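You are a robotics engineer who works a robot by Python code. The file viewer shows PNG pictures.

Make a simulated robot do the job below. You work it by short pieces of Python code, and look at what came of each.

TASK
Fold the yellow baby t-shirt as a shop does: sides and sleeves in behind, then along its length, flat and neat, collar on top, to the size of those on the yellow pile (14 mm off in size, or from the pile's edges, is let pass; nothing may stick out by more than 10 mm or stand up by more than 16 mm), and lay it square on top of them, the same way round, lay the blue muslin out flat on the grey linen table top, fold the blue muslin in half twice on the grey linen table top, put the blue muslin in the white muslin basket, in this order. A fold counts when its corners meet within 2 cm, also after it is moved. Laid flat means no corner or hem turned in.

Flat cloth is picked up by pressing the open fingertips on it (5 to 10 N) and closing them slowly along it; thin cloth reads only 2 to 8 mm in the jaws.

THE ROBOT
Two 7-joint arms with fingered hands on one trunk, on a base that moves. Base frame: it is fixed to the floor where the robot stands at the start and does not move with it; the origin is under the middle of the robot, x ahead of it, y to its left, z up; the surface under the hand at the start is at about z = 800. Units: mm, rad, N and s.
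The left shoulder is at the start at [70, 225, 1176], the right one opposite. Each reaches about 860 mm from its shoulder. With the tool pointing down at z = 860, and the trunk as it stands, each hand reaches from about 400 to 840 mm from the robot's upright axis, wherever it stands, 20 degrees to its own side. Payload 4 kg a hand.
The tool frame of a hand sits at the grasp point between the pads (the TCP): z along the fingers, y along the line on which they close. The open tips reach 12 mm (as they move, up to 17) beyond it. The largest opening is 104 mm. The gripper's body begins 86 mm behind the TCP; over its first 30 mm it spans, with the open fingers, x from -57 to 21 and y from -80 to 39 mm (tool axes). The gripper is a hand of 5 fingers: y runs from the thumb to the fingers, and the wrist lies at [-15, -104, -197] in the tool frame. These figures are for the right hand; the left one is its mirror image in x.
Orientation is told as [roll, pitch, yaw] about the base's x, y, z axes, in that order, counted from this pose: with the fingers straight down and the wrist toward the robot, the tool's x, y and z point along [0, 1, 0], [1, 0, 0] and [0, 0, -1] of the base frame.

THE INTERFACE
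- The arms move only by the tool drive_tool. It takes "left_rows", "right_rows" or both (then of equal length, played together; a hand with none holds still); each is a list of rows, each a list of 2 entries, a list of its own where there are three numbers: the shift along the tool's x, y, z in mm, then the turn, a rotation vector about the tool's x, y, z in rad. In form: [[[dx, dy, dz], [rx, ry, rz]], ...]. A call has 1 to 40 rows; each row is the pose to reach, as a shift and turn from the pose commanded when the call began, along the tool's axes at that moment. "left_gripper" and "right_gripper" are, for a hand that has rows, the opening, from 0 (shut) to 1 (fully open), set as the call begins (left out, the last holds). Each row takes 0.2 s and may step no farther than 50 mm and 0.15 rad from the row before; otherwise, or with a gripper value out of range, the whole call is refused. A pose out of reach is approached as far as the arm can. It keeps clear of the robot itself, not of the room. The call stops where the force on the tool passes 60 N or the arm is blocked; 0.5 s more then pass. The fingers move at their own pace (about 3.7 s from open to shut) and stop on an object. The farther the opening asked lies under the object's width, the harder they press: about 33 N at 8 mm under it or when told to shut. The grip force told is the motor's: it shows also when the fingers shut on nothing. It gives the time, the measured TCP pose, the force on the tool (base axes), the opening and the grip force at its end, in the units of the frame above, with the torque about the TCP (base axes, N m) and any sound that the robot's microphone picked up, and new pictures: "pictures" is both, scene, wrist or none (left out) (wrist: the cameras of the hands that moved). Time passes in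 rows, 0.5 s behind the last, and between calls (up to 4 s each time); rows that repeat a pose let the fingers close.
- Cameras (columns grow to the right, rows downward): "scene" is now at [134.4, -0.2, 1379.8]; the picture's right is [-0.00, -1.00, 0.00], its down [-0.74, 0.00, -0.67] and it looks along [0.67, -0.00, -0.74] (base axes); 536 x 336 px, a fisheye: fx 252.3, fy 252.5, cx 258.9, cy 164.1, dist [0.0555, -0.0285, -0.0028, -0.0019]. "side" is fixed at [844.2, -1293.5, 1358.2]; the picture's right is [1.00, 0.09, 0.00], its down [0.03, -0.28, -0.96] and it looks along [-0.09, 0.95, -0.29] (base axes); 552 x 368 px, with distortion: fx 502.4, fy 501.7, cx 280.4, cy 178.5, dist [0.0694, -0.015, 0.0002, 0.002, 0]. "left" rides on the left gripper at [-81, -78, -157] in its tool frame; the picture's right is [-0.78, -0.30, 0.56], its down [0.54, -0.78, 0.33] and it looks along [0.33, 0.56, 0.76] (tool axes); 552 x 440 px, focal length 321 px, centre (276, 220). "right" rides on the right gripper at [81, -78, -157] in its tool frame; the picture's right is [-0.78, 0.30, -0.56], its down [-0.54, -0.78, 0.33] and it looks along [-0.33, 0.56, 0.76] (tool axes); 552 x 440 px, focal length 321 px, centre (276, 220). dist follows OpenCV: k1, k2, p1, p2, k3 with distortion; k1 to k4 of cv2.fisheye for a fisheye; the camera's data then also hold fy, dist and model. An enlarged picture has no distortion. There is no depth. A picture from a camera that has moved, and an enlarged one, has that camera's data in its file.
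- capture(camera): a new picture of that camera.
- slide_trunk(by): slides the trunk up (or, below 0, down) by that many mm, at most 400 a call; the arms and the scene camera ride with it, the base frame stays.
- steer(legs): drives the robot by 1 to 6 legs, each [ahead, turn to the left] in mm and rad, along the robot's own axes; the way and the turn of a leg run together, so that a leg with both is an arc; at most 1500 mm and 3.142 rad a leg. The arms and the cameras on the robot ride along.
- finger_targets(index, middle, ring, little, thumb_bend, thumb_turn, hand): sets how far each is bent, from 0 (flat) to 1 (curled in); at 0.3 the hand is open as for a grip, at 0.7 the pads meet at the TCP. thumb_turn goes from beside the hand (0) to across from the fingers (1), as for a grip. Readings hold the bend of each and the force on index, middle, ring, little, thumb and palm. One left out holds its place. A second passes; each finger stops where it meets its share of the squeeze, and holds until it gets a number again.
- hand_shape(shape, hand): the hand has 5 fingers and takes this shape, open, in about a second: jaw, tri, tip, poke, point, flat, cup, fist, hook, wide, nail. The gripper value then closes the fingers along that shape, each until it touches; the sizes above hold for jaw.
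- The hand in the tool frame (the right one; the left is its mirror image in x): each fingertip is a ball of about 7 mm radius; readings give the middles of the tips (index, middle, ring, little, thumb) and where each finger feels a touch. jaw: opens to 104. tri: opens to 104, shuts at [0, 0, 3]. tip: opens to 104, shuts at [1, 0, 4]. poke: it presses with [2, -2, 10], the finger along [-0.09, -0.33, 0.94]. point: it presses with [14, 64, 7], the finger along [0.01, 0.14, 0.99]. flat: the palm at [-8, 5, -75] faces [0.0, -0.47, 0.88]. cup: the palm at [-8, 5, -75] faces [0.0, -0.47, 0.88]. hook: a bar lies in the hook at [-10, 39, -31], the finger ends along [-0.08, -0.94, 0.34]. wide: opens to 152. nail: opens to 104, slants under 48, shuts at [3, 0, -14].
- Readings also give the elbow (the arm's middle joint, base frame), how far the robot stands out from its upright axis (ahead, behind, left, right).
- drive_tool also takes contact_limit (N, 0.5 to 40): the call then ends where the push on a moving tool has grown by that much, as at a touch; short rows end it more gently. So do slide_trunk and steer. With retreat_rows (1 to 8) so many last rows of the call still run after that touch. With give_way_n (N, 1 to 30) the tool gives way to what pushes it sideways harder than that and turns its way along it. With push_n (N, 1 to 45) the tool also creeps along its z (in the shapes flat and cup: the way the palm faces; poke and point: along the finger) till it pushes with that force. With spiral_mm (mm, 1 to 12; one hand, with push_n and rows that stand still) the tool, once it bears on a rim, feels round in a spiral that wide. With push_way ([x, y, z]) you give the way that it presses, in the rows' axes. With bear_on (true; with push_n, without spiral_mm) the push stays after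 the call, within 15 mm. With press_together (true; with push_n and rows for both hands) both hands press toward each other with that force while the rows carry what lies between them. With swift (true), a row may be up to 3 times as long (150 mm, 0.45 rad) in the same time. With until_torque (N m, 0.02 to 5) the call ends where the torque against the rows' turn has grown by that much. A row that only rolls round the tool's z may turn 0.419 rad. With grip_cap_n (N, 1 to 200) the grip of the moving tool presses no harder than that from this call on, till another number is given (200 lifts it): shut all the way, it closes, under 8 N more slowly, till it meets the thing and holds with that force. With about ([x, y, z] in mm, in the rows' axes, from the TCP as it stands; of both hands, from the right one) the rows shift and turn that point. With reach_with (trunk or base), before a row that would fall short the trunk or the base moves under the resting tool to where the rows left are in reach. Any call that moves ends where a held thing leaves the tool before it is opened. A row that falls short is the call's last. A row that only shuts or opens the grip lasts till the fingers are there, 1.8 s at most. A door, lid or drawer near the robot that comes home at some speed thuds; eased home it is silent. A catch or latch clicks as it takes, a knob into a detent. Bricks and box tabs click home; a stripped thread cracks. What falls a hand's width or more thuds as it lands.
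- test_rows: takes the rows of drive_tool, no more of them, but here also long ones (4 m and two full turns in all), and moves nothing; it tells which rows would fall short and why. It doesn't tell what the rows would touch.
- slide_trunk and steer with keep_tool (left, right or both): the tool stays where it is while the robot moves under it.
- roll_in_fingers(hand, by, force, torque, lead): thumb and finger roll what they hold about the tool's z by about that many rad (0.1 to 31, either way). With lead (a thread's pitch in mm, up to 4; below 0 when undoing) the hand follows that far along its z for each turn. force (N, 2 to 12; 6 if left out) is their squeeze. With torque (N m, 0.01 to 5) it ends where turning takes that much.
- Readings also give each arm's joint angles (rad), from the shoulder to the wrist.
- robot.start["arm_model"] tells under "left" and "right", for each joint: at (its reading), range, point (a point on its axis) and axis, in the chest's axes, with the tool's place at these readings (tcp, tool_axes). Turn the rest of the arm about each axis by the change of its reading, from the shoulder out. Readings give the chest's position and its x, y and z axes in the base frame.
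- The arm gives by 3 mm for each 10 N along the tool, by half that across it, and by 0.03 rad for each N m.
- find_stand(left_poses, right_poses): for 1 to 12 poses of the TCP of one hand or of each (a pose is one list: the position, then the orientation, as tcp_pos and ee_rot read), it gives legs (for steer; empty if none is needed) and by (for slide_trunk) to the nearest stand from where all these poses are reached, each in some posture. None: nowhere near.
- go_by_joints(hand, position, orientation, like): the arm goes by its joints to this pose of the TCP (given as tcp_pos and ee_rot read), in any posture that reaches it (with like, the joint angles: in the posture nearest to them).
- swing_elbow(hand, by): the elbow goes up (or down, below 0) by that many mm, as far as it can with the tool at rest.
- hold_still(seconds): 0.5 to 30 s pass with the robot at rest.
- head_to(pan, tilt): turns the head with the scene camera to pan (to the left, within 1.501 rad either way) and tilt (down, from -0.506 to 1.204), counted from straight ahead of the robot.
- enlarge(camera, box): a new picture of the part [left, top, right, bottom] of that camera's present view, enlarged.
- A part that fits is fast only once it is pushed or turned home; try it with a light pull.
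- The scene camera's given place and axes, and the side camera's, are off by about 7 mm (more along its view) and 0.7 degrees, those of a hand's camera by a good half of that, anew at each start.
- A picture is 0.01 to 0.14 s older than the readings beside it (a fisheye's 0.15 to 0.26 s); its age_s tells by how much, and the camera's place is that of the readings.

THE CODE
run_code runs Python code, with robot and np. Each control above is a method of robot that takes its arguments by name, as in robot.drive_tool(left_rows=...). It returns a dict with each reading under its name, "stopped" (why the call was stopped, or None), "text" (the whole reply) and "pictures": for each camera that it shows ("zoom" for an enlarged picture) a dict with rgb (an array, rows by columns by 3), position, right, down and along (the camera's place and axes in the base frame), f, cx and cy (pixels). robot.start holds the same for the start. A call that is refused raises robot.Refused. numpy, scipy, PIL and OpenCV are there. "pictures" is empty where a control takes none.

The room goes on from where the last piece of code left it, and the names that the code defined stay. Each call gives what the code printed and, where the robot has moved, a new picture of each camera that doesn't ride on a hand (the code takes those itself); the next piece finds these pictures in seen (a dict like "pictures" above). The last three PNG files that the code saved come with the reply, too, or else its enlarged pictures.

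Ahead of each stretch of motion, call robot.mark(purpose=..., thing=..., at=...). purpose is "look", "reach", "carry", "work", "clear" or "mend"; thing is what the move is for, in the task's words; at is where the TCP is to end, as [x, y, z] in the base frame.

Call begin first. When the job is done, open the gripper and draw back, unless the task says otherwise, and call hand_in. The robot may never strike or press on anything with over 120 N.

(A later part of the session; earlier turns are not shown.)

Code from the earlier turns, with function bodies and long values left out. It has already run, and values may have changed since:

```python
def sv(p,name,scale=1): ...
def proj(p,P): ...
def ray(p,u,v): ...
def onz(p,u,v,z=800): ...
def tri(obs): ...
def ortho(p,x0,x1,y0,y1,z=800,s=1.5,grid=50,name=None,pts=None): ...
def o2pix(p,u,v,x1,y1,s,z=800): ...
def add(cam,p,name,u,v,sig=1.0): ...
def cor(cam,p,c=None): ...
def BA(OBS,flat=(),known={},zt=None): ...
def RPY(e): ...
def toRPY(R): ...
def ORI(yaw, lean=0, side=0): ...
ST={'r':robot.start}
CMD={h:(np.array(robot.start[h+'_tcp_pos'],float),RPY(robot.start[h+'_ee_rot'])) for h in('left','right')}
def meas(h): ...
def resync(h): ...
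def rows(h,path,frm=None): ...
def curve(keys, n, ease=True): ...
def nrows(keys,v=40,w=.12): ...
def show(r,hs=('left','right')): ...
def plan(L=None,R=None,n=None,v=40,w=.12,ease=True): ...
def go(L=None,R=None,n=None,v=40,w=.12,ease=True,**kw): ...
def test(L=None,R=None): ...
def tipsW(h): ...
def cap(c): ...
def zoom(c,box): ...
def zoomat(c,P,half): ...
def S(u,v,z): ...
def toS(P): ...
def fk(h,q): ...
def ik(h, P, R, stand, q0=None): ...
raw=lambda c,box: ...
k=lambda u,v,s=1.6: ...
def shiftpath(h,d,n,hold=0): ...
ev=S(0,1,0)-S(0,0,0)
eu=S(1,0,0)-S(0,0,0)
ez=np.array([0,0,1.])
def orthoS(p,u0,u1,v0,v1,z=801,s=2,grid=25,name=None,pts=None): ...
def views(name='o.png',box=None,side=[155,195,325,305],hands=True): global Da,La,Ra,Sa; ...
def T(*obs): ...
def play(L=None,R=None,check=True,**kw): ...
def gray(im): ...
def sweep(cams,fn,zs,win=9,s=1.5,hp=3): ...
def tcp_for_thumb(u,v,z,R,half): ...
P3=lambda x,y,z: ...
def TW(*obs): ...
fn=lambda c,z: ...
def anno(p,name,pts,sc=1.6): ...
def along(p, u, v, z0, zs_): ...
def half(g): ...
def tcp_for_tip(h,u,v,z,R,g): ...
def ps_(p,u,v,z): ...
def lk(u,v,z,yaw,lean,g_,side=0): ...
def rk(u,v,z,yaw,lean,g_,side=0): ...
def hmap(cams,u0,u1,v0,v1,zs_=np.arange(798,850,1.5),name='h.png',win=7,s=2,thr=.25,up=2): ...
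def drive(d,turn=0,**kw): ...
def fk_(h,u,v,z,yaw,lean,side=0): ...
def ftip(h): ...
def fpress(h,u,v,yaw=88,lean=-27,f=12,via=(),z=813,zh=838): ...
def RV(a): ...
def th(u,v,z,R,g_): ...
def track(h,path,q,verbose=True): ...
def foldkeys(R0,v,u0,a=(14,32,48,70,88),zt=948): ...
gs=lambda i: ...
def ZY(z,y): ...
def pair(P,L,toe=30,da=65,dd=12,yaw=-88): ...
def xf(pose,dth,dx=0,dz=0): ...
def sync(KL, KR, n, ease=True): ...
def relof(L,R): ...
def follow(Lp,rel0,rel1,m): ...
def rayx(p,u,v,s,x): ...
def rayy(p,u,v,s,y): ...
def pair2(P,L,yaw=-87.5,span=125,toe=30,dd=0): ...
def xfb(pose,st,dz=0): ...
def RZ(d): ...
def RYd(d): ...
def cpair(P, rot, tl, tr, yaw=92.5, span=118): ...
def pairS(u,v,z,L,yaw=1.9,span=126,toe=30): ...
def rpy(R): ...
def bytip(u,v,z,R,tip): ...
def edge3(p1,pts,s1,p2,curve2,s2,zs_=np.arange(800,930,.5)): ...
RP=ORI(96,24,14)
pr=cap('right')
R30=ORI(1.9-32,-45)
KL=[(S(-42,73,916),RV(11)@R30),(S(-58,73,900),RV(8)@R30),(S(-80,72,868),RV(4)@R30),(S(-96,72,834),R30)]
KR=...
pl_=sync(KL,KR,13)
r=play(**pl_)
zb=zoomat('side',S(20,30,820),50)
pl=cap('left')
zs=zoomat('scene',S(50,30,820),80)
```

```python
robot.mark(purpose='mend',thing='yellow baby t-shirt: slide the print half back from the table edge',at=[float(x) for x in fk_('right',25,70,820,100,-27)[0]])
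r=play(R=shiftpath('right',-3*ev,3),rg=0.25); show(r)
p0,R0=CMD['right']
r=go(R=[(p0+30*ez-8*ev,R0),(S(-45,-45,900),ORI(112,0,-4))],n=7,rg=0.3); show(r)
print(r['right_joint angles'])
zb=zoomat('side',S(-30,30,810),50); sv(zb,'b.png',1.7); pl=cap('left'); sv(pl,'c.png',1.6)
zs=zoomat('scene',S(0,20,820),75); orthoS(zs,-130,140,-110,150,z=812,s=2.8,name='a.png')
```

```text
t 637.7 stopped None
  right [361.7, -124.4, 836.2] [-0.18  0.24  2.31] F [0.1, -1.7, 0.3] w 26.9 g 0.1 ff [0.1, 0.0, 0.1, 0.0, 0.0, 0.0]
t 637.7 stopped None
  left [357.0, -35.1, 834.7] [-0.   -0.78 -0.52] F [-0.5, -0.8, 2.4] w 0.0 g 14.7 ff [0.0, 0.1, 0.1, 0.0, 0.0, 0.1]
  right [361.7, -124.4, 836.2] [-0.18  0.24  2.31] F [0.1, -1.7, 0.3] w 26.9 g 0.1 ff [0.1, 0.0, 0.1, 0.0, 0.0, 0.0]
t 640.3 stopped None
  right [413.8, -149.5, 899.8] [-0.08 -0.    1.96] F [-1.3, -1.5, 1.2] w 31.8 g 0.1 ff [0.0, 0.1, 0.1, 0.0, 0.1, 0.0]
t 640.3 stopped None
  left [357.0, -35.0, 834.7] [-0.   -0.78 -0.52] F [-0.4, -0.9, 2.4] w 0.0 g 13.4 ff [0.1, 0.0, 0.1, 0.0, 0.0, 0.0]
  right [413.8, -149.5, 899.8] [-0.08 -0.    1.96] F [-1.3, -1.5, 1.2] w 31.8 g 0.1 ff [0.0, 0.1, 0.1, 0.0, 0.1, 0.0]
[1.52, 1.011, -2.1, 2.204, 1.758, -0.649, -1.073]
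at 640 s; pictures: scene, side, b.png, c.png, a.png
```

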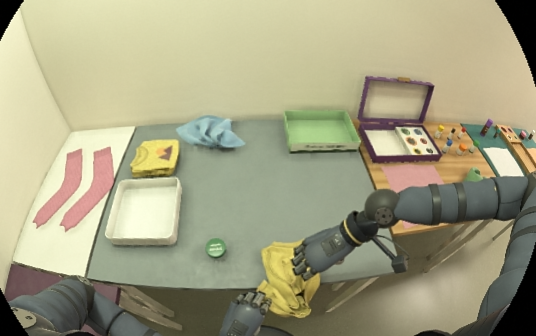

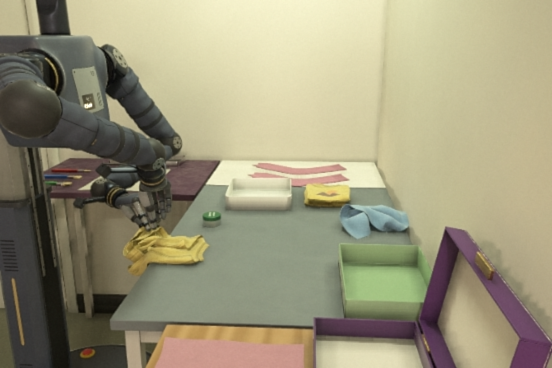

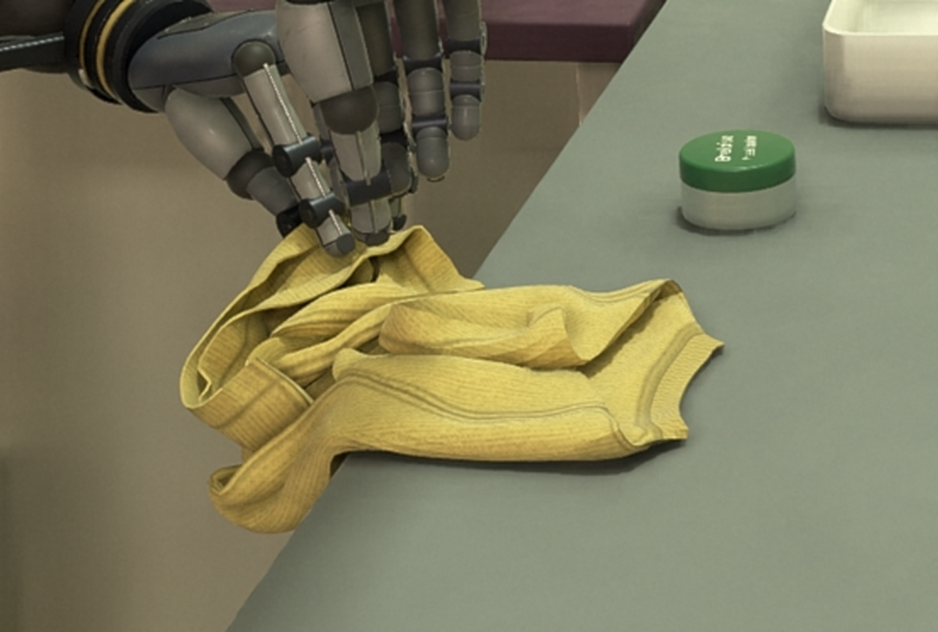

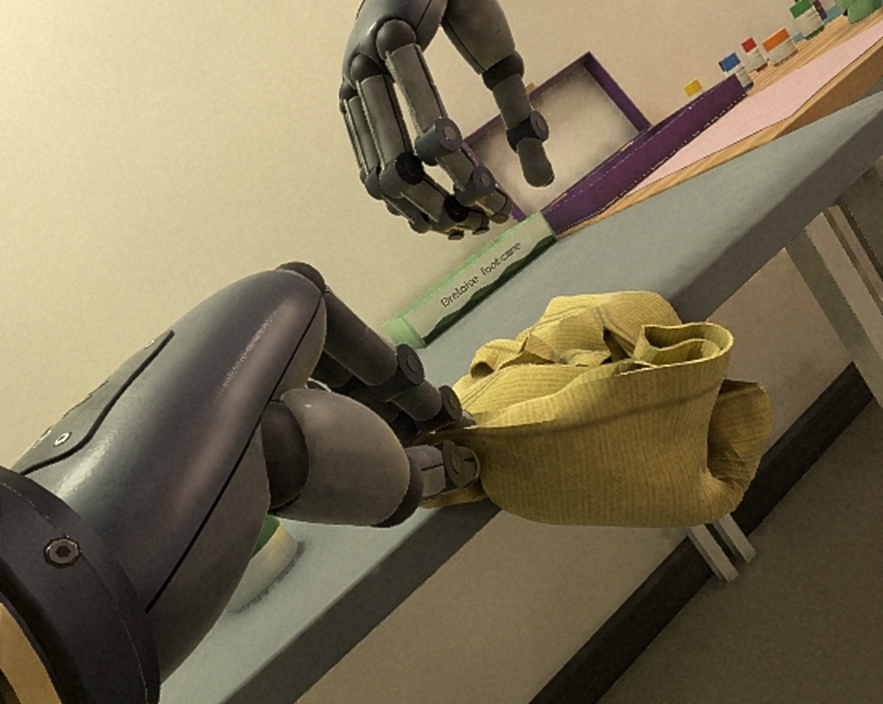

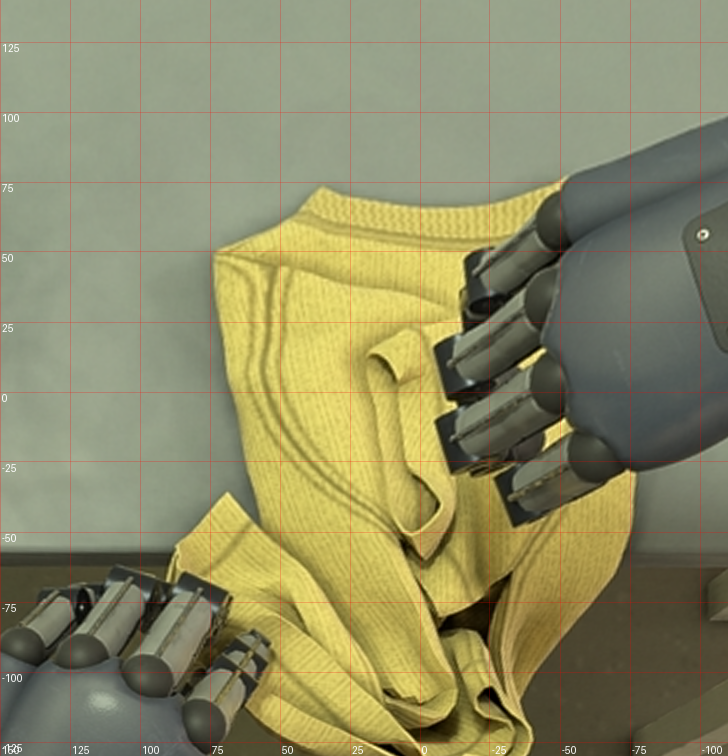

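```python
r=robot.hand_shape(shape='flat',hand='right'); ST['r']=r
r=go(R=[fk_('right',14,66,880,100,-18),fk_('right',16,70,850,92,-27),fk_('right',16,70,822,92,-27)],v=30); show(r,('right',))
r=play(R=shiftpath('right',[0,0,0],5),push_n=13); show(r); print(tipsW('right').round(), r['right_joint angles'])
zs=zoomat('scene',S(0,20,820),75); orthoS(zs,-130,140,-110,150,z=812,s=2.8,name='a.png')
```

```text
t 643.5 stopped None
  right [463.4, -118.1, 755.5] [ 0.   -0.47  1.6 ] F [-1.0, -0.7, 0.9] w 0.0 g 0.2 ff [0.0, 0.0, 0.0, 0.0, 0.0, 0.0]
t 643.5 stopped None
  right [463.4, -118.1, 755.5] [ 0.   -0.47  1.6 ] F [-1.0, -0.7, 0.9] w 0.0 g 0.2 ff [0.0, 0.0, 0.0, 0.0, 0.0, 0.0]
t 645.0 stopped None
  right [463.7, -117.1, 744.6] [ 0.01 -0.48  1.6 ] F [-3.1, -2.8, 11.0] w 0.0 g 0.0 ff [0.0, 0.1, 0.1, 0.1, 0.0, 0.1]
t 645.0 stopped None
  left [356.6, -35.1, 834.8] [ 0.   -0.79 -0.53] F [-0.6, -0.7, 2.6] w 0.0 g 14.0 ff [0.1, 0.1, 0.0, 0.0, 0.0, 0.0]
  right [463.7, -117.1, 744.6] [ 0.01 -0.48  1.6 ] F [-3.1, -2.8, 11.0] w 0.0 g 0.0 ff [0.0, 0.1, 0.1, 0.1, 0.0, 0.1]
[[449. -43. 811.]
 [472. -32. 811.]
 [494. -40. 812.]
 [517. -65. 812.]
 [421. -90. 813.]] [0.595, 0.824, -1.421, 1.464, 2.482, -0.71, -1.995]
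at 646 s; pictures: scene, side, a.png
```

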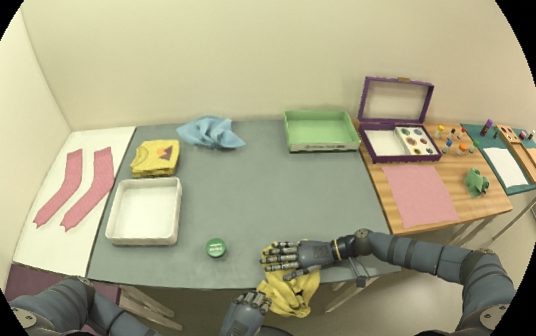

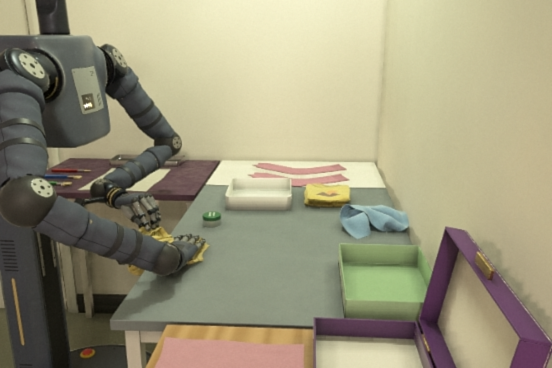

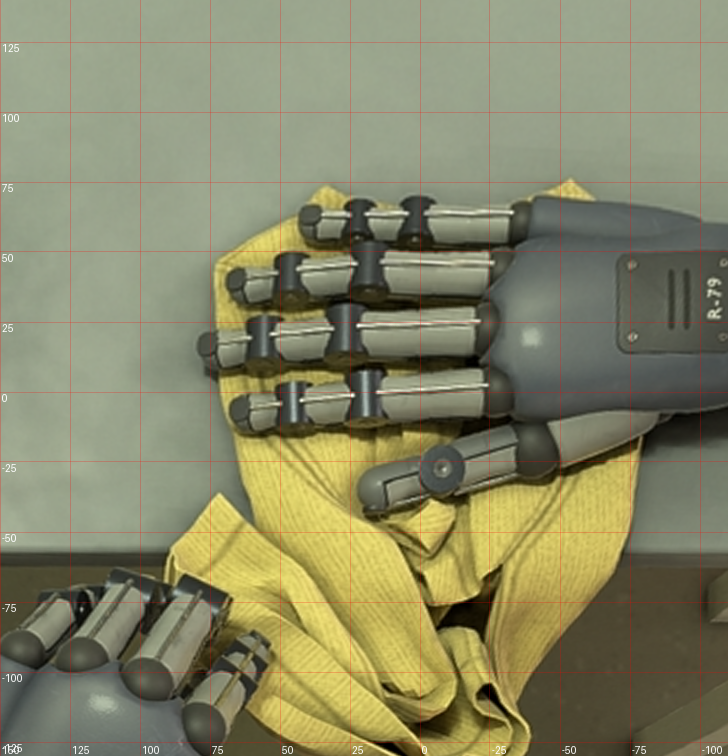

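```python
p0,R0=CMD['right']
Rp=curve([(p0,R0),(p0+12*eu+2*ez+3*ev,R0),(p0+166*eu+40*ev+2*ez,R0)],14)
Lp=curve([CMD['left'],(S(-96,73,826),R30),(S(-86,74,822),R30)],14)
r=play(Lp,Rp); show(r)
zb=zoomat('side',S(20,30,810),50); sv(zb,'b.png',1.7); pl=cap('left'); sv(pl,'c.png',1.6)
zs=zoomat('scene',S(70,30,820),85); orthoS(zs,-130,270,-90,170,z=812,s=2.3,name='a.png')
```

```text
t 649.1 stopped None
  left [367.4, -33.1, 822.8] [ 0.   -0.79 -0.53] F [0.3, -1.0, 2.7] w 0.0 g 13.7 ff [0.0, 0.1, 0.1, 0.1, 0.0, 0.1]
  right [626.5, -72.0, 745.6] [ 0.   -0.48  1.61] F [-4.5, -2.0, 6.2] w 0.0 g 0.0 ff [0.0, 0.0, 0.0, 0.1, 0.0, 0.0]
t 649.1 stopped None
  left [367.4, -33.1, 822.8] [ 0.   -0.79 -0.53] F [0.3, -1.0, 2.7] w 0.0 g 13.7 ff [0.0, 0.1, 0.1, 0.1, 0.0, 0.1]
  right [626.5, -72.0, 745.6] [ 0.   -0.48  1.61] F [-4.5, -2.0, 6.2] w 0.0 g 0.0 ff [0.0, 0.0, 0.0, 0.1, 0.0, 0.0]
at 649 s; pictures: scene, side, b.png, c.png, a.png
```

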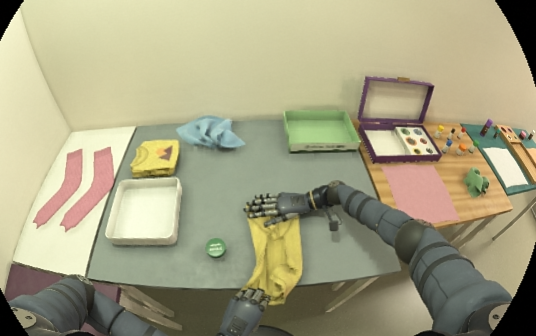

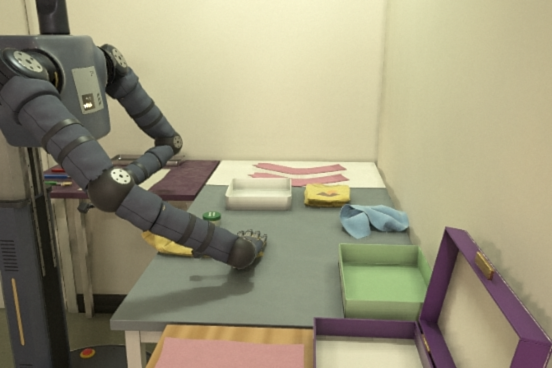

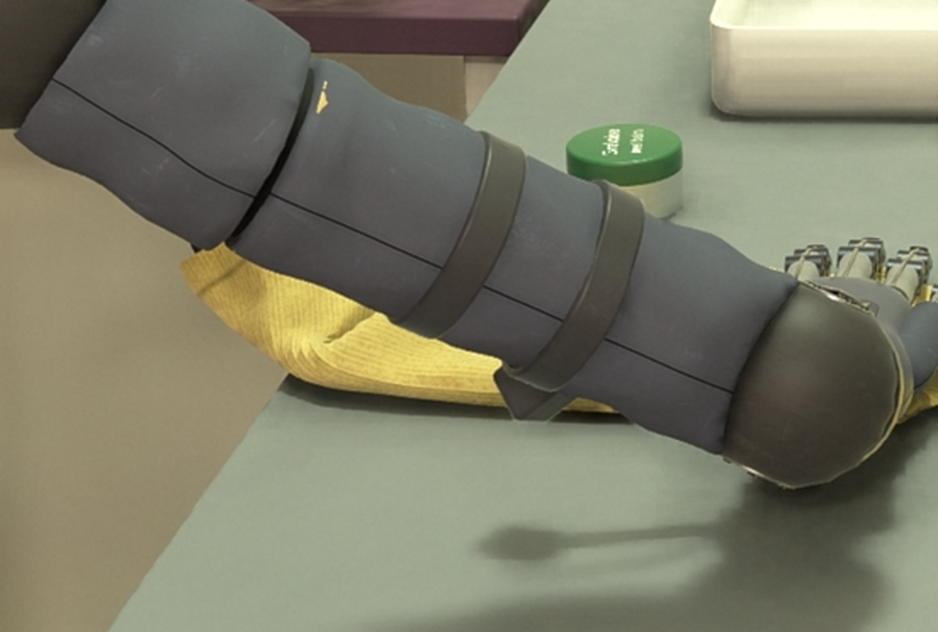

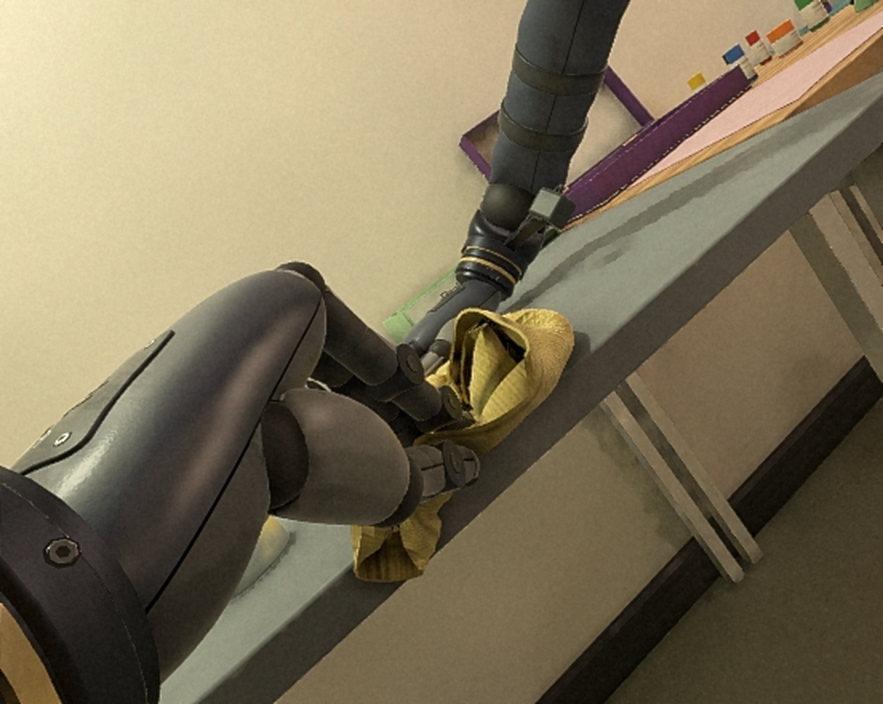

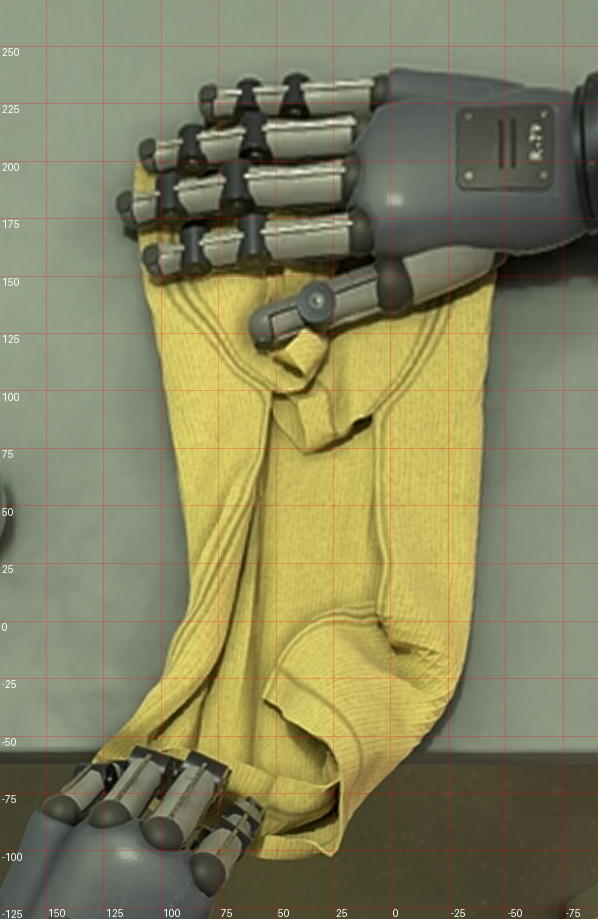

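```python
Rp=shiftpath('right',22*eu,4); Lp=curve([CMD['left'],(S(-66,76,820),R30)],4,ease=False)
r=play(Lp,Rp); show(r)
r=play(L=shiftpath('left',[0,0,0],3),lg=0.22)
p0,R0=CMD['left']
r=go(L=[(p0-28*eu+10*ev-4*ez,R0),(S(-95,110,850),R0),(S(-40,150,885),ORI(-45,-25))],n=10,lg=0.26); show(r)
pl=cap('left'); sv(pl,'c.png',1.6)
zs=zoomat('scene',S(70,30,820),85); orthoS(zs,-120,200,-90,170,z=808,s=2.8,name='a.png')
```

```text
t 650.7 stopped None
  left [387.4, -30.3, 820.8] [ 0.   -0.79 -0.53] F [0.9, -1.5, 2.8] w 0.0 g 13.5 ff [0.0, 0.1, 0.1, 0.0, 0.1, 0.0]
  right [648.5, -70.9, 746.1] [ 0.   -0.48  1.61] F [-3.1, -2.1, 4.7] w 0.0 g 0.0 ff [0.1, 0.0, 0.0, 0.0, 0.0, 0.1]
t 650.7 stopped None
  left [387.4, -30.3, 820.8] [ 0.   -0.79 -0.53] F [0.9, -1.5, 2.8] w 0.0 g 13.5 ff [0.0, 0.1, 0.1, 0.0, 0.1, 0.0]
  right [648.5, -70.9, 746.1] [ 0.   -0.48  1.61] F [-3.1, -2.1, 4.7] w 0.0 g 0.0 ff [0.1, 0.0, 0.0, 0.0, 0.0, 0.1]
t 652.6 stopped None
  left [387.1, -30.0, 820.9] [ 0.   -0.79 -0.53] F [-0.7, -1.1, 2.6] w 25.5 g 0.1 ff [0.1, 0.0, 0.0, 0.0, 0.1, 0.0]
t 655.0 stopped None
  left [410.9, 44.4, 886.2] [ 0.   -0.44 -0.79] F [-1.1, 0.3, 0.8] w 28.0 g 0.1 ff [0.1, 0.0, 0.0, 0.0, 0.1, 0.0]
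t 655.0 stopped None
  left [410.9, 44.4, 886.2] [ 0.   -0.44 -0.79] F [-1.1, 0.3, 0.8] w 28.0 g 0.1 ff [0.1, 0.0, 0.0, 0.0, 0.1, 0.0]
  right [649.7, -71.3, 745.4] [ 0.   -0.48  1.6 ] F [-1.4, -1.6, 5.3] w 0.0 g 0.1 ff [0.0, 0.0, 0.1, 0.0, 0.0, 0.0]
at 655 s; pictures: scene, side, c.png, a.png
```

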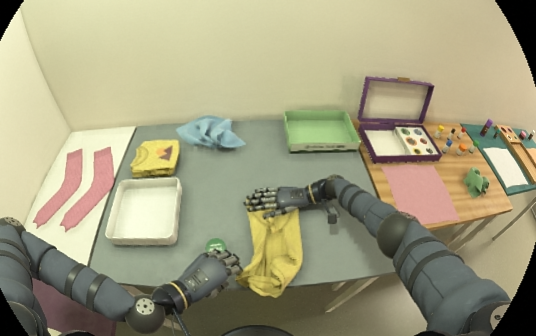

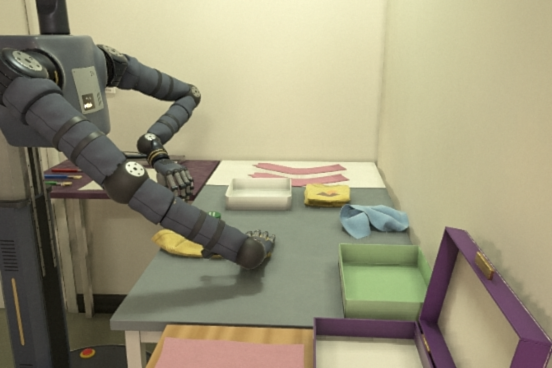

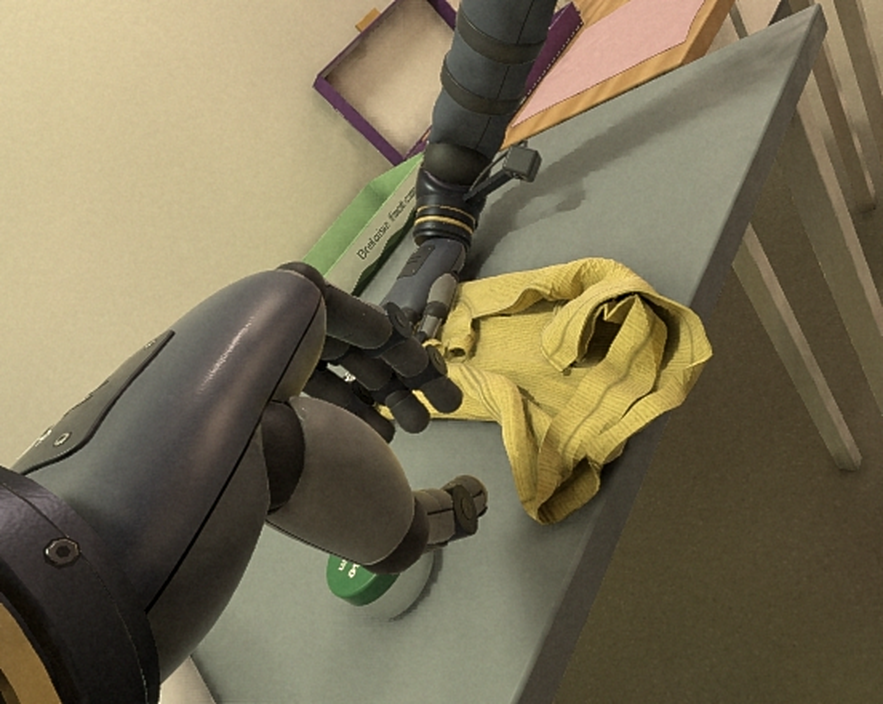

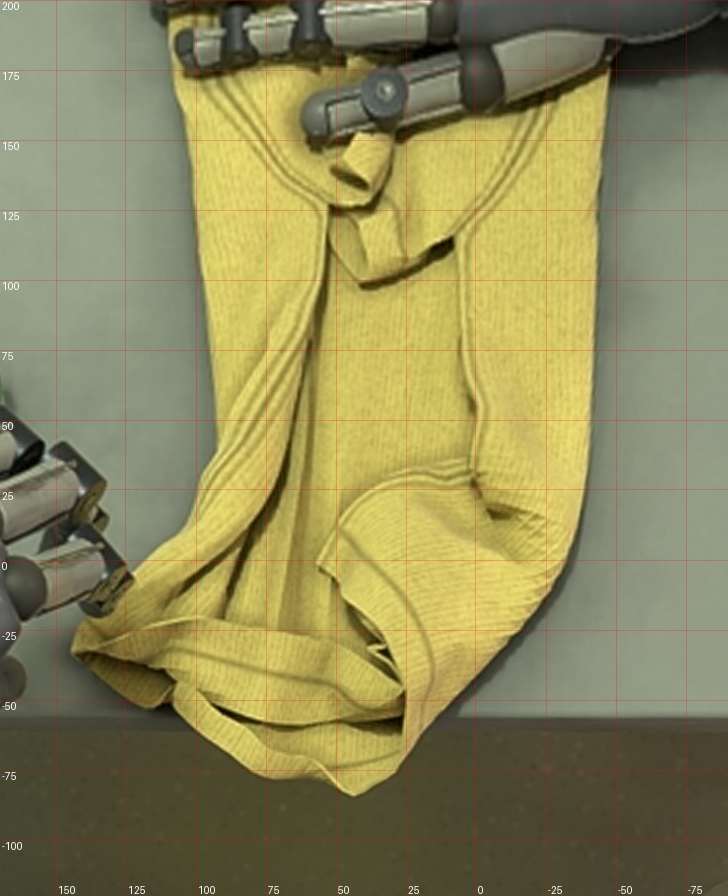

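```python
zl=zoom('left',[300,150,460,340]); sv(zl,'a.png',1.6)
zs=zoomat('scene',S(-20,50,815),40); sv(zs,'b.png',1.6)
zb=zoomat('side',S(-30,40,815),28); sv(zb,'c.png',1.6)
```

```text
at 655 s; pictures: a.png, b.png, c.png
```

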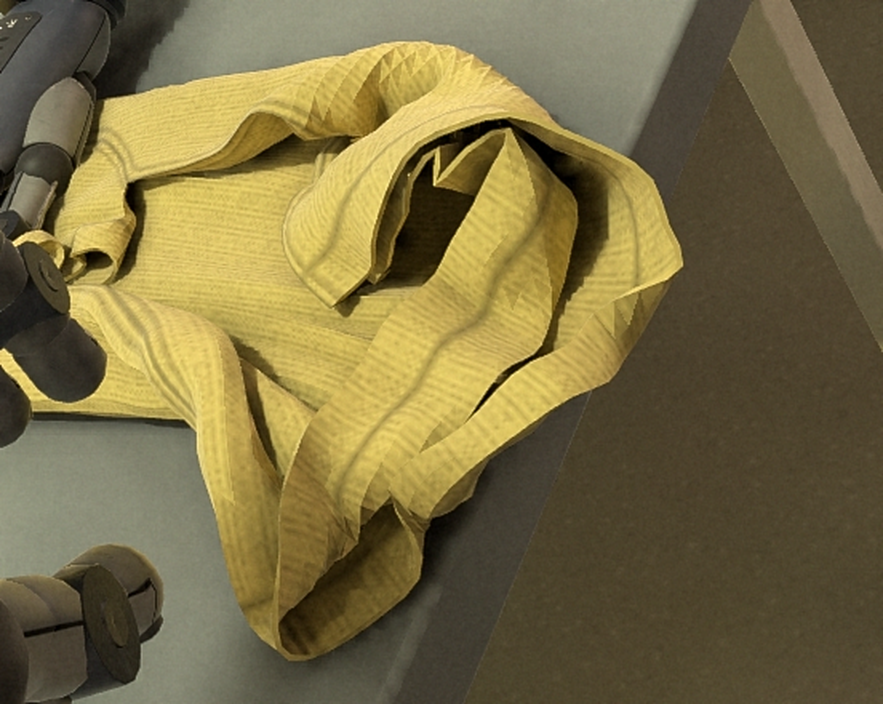

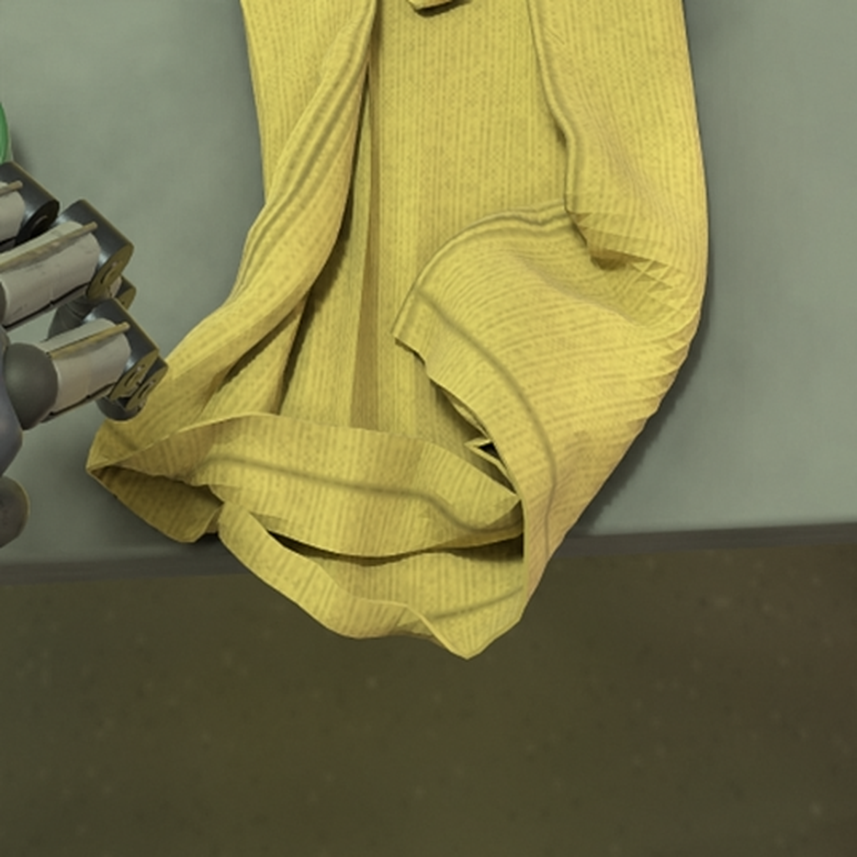

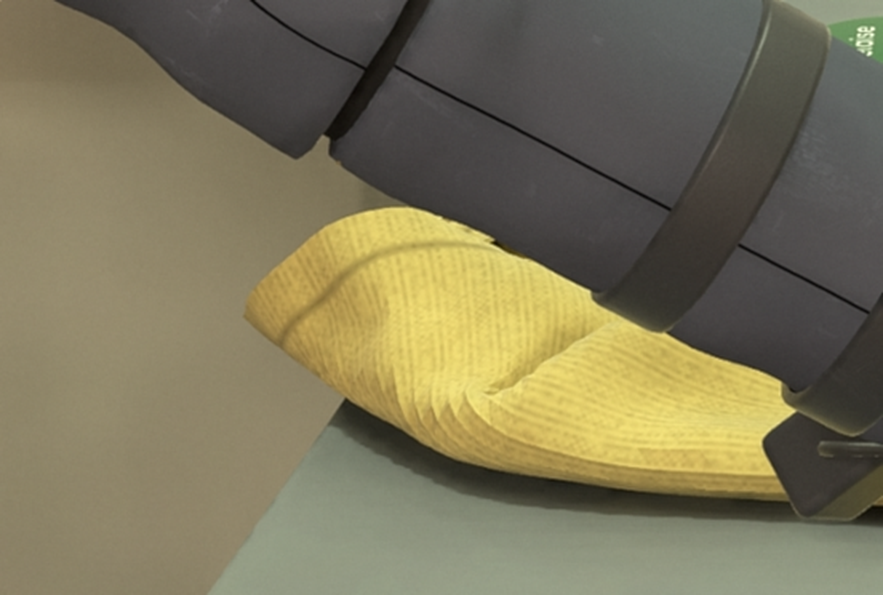

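```python
print('R tip',T((zl,335,305,1.6),(zs,393,335,1.6)))
print('inner kink',T((zl,437,185,1.6),(zs,468,445,1.6)))
print('outer corner',T((zl,682,265,1.6),(zs,468,657,1.6)))
print('L tip',T((zl,280,652,1.6),(zs,88,468,1.6)))
print('arch edge'); edge3(zl,[(370,275),(378,215),(410,155),(460,128),(510,118),(570,135)],1.6,zs,[(393,335),(423,360),(430,378),(465,402),(497,440),(520,490),(525,560),(520,610),(468,657)],1.6)
print('inner wall'); edge3(zl,[(282,560),(290,470),(320,415),(380,325),(440,255),(480,180)],1.6,zs,[(88,468),(170,435),(230,415),(290,415),(360,430),(430,440),(480,475),(518,497)],1.6)
print('L seam'); edge3(zl,[(140,325),(190,390),(200,450),(215,540)],1.6,zs,[(360,40),(320,120),(280,190),(250,250),(230,300),(160,365),(100,430)],1.6)
```

```text
R tip (array([ -2.7,  57.3, 812.5]), array([0.1, 0.1]))
inner kink (array([-39.8,  41.1, 836.6]), array([0.5, 0.5]))
outer corner (array([-84.3,  43.8, 811.2]), array([0.5, 0.5]))
L tip (array([-33.6, 143.9, 810.9]), array([0.4, 0.4]))
arch edge
(370, 275) [-11.  49. 814.] 0.1
(378, 215) [-24.  47. 834.] 0.5
(410, 155) [-35.  39. 844.] 0.5
(460, 128) [-46.  32. 844.] 0.5
(510, 118) [-55.  29. 842.] 0.4
(570, 135) [-66.  29. 836.] 0.6
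inner wall
(282, 560) [-32. 129. 820.] 0.5
(290, 470) [-29. 111. 826.] 0.4
(320, 415) [-26.  96. 824.] 0.4
(380, 325) [-31.  71. 824.] 0.4
(440, 255) [-34.  49. 821.] 0.4
(480, 180) [-47.  38. 834.] 0.1
L seam
(140, 325) [-10. 103. 866.] 0.1
(190, 390) [ -1. 102. 838.] 4.2
(200, 450) [ -5. 112. 830.] 0.3
(215, 540) [-23. 132. 831.] 0.2
at 655 s; pictures: none, as the robot has not moved
```

```python
robot.mark(purpose='mend',thing='yellow baby t-shirt: let the hem end hang straight',at=[float(x) for x in CMD['right'][0]-105*eu])
p0,R0=CMD['right']
r=go(R=[(p0-105*eu,R0)],L=[(S(-55,185,880),ORI(-60,-35))],n=10); show(r)
pl=cap('left'); sv(pl,'c.png',1.6)
zs=zoomat('scene',S(20,30,810),75); orthoS(zs,-140,170,-90,170,z=808,s=2.6,name='a.png')
```

```text
t 657.4 stopped None
  left [394.4, 79.9, 880.7] [ 0.   -0.61 -1.05] F [-0.3, -0.7, 0.9] w 28.0 g 0.1 ff [0.0, 0.0, 0.0, 0.1, 0.0, 0.0]
  right [546.0, -74.9, 745.2] [ 0.01 -0.48  1.6 ] F [2.5, -0.2, 4.9] w 0.0 g 0.1 ff [0.1, 0.1, 0.0, 0.0, 0.0, 0.0]
t 657.4 stopped None
  left [394.4, 79.9, 880.7] [ 0.   -0.61 -1.05] F [-0.3, -0.7, 0.9] w 28.0 g 0.1 ff [0.0, 0.0, 0.0, 0.1, 0.0, 0.0]
  right [546.0, -74.9, 745.2] [ 0.01 -0.48  1.6 ] F [2.5, -0.2, 4.9] w 0.0 g 0.1 ff [0.1, 0.1, 0.0, 0.0, 0.0, 0.0]
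at 658 s; pictures: scene, side, c.png, a.png
```

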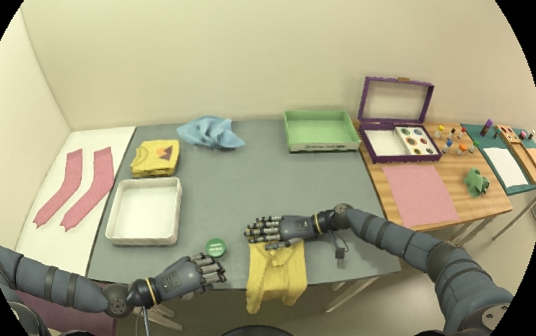

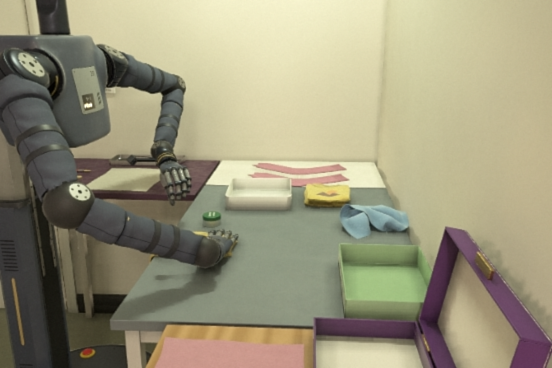

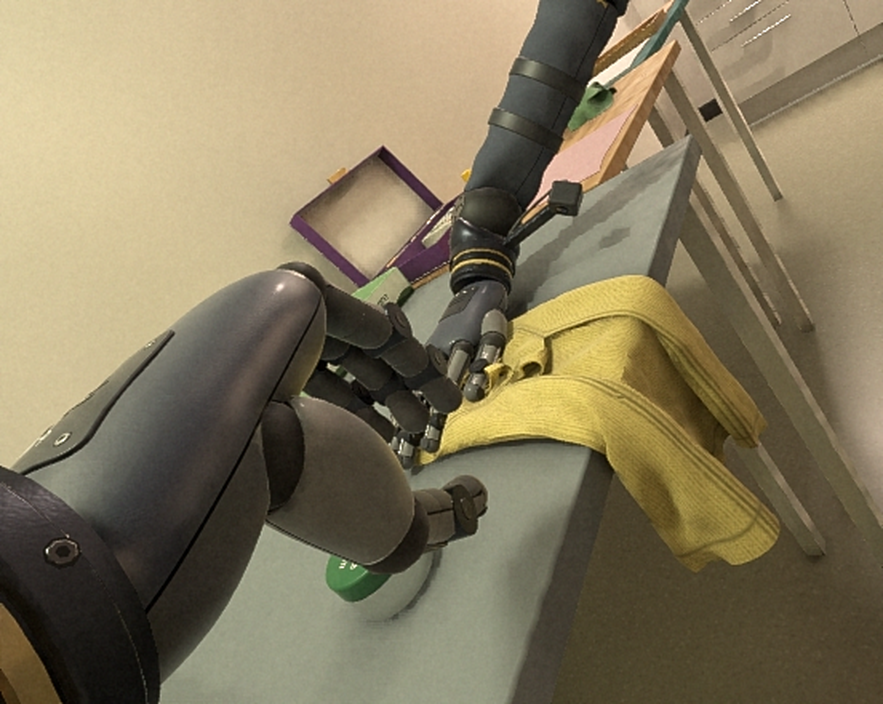

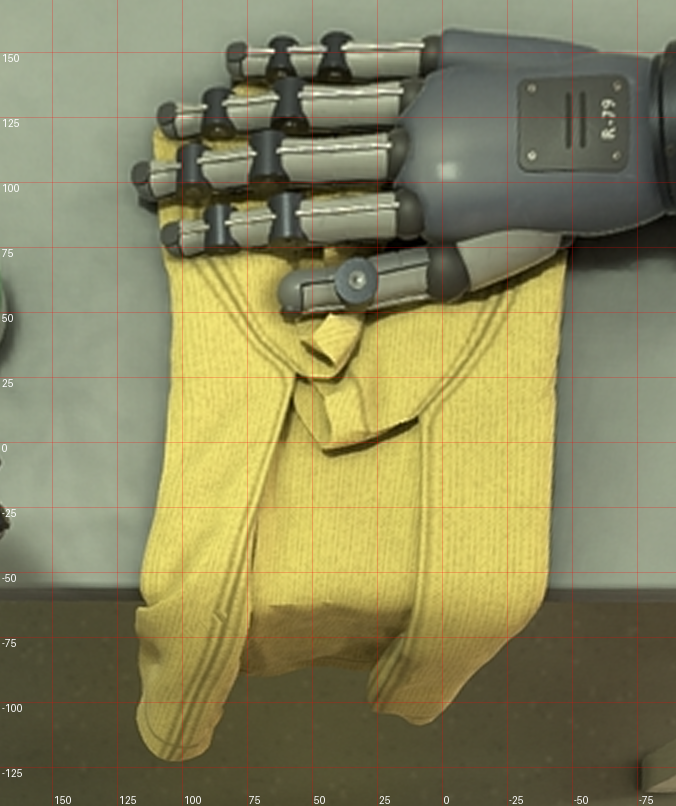

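```python
p0,R0=CMD['right']
robot.mark(purpose='mend',thing='yellow baby t-shirt: draw the strip back onto the table',at=[float(x) for x in p0+100*eu])
r=go(R=[(p0+100*eu,R0)],n=12); show(r,('right',))
pl=cap('left'); sv(pl,'c.png',1.6)
zs=zoomat('scene',S(60,30,810),80); orthoS(zs,-120,230,-90,170,z=806,s=2.6,name='a.png')
```

```text
t 661.3 stopped None
  right [644.2, -71.8, 745.6] [ 0.   -0.48  1.6 ] F [-2.0, -0.1, 6.0] w 0.0 g 0.1 ff [0.0, 0.0, 0.0, 0.0, 0.1, 0.0]
t 661.3 stopped None
  right [644.2, -71.8, 745.6] [ 0.   -0.48  1.6 ] F [-2.0, -0.1, 6.0] w 0.0 g 0.1 ff [0.0, 0.0, 0.0, 0.0, 0.1, 0.0]
at 663 s; pictures: scene, side, c.png, a.png
```

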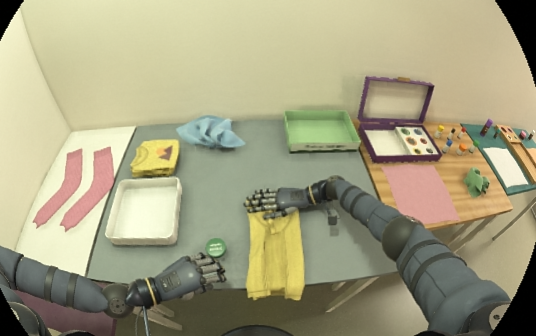

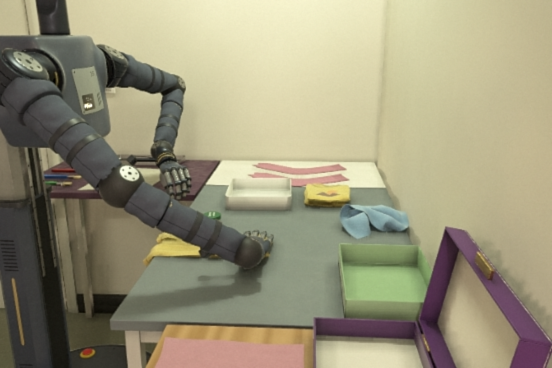

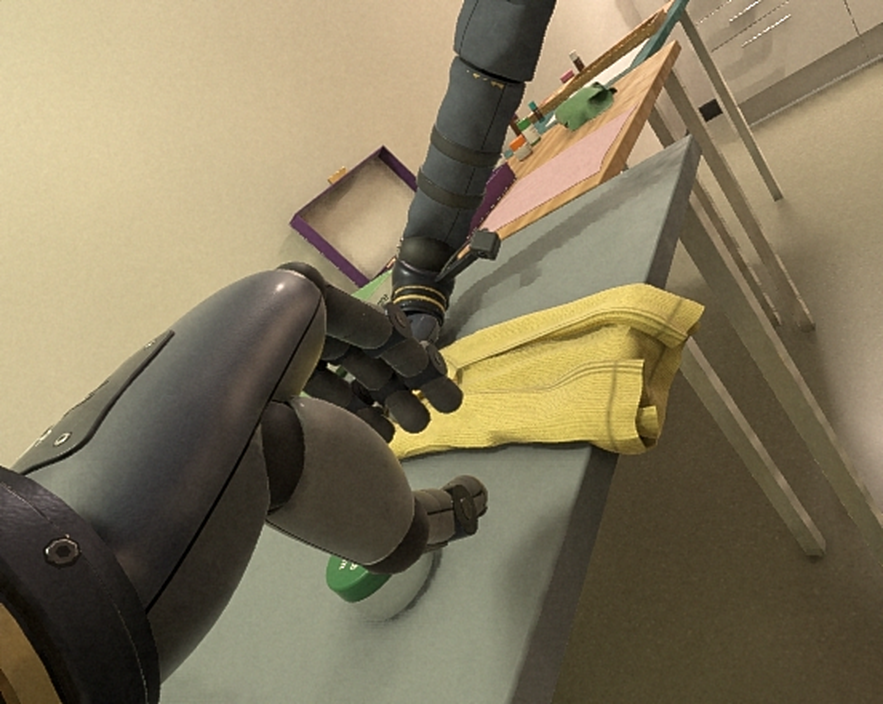

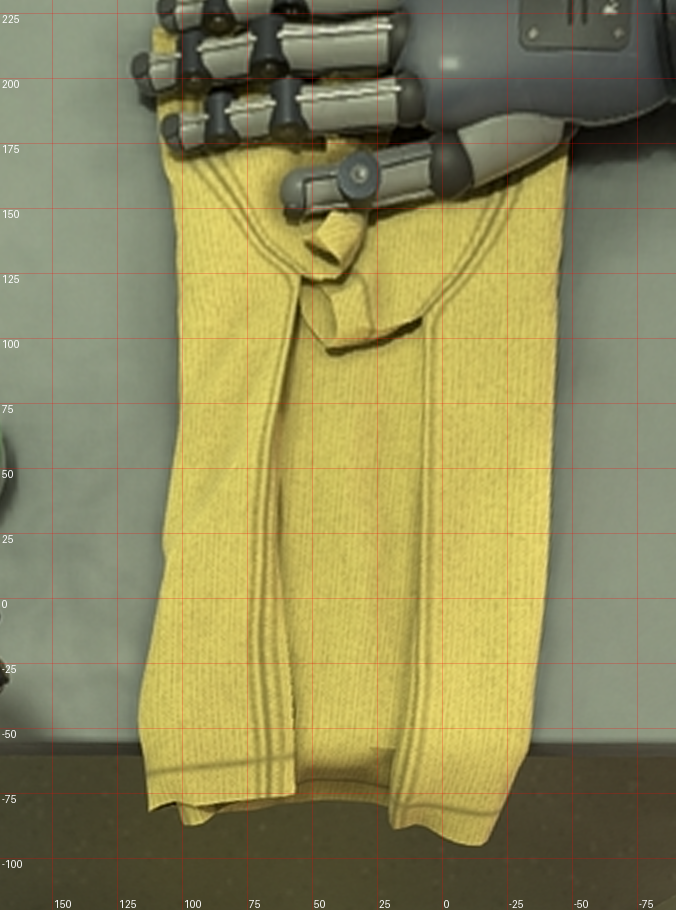

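```python
robot.mark(purpose='reach',thing='yellow baby t-shirt: hem corners',at=[float(x) for x in S(-60,45,820)])
p0,R0=CMD['right']
r=go(R=[(p0+45*ez,R0),(S(150,-50,865),ORI(75,-12))],n=7); 
r=robot.hand_shape(shape='jaw',hand='right'); ST['r']=r
zs=zoomat('scene',S(90,30,810),85); orthoS(zs,-120,280,-90,170,z=806,s=2.3,name='a.png')
RCL=ORI(1.9-26,-52); RCR=ORI(1.9+26,-52); g=0.55
KL=[(S(-85,150,850),ORI(-42,-44)),th(-118,105,785,RCL,g)]
KR=[(S(30,-70,885),ORI(50,-15)),(S(-80,-45,855),ORI(32,-42)),th(-122,-18,785,RCR,g)]
pl_=plan(L=KL,R=KR,v=36); print(len(pl_['L'])); test(**pl_)
```

```text
t 665.1 stopped None
  right [606.4, -149.5, 864.8] [-0.01 -0.2   1.3 ] F [0.1, -1.3, 0.3] w 0.0 g 0.0 ff [0.0, 0.0, 0.1, 0.0, 0.1, 0.0]
14
every row is in reach
left fingertips at the last pose, as now bent (base frame): [[364.0, -23.0, 829.0], [371.0, -7.0, 829.0], [375.0, 9.0, 832.0], [374.0, 27.0, 841.0], [343.0, -7.0, 798.0]]
right fingertips at the last pose, as now bent (base frame): [[382.0, -94.0, 859.0], [392.0, -108.0, 858.0], [398.0, -124.0, 865.0], [390.0, -146.0, 874.0], [323.0, -125.0, 769.0]]
at 666 s; pictures: scene, side, a.png
```

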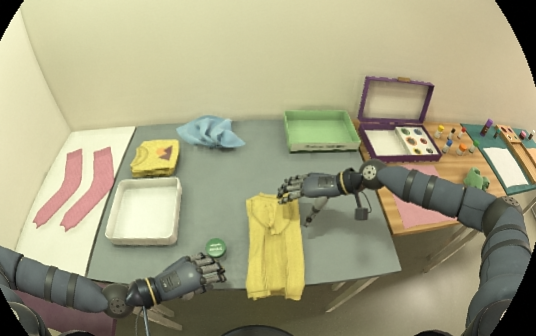

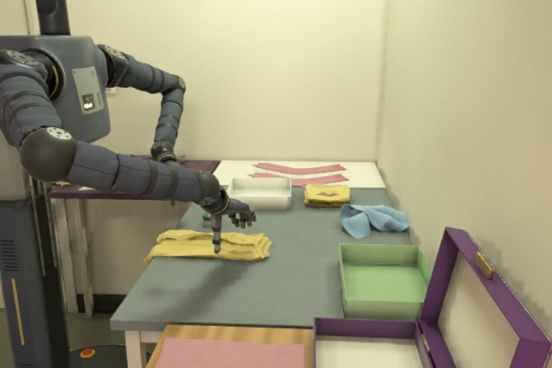

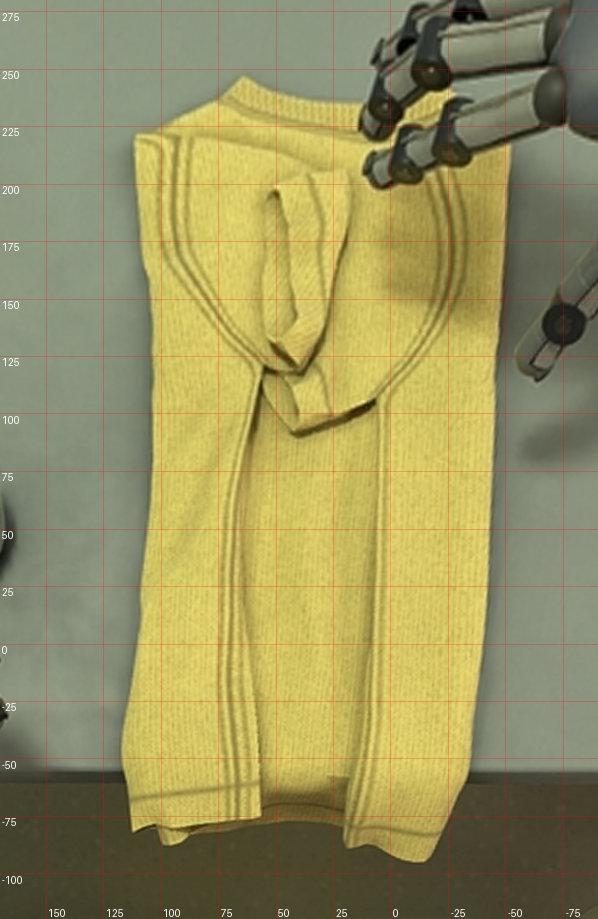

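```python
zs=zoomat('scene',S(165,35,815),26); sv(zs,'a.png',1.5)
zr=zoomat('right',S(165,35,815),85); sv(zr,'b.png',1.5)
zb=zoomat('side',S(165,35,815),20); sv(zb,'c.png',1.5)
```

```text
at 666 s; pictures: a.png, b.png, c.png
```

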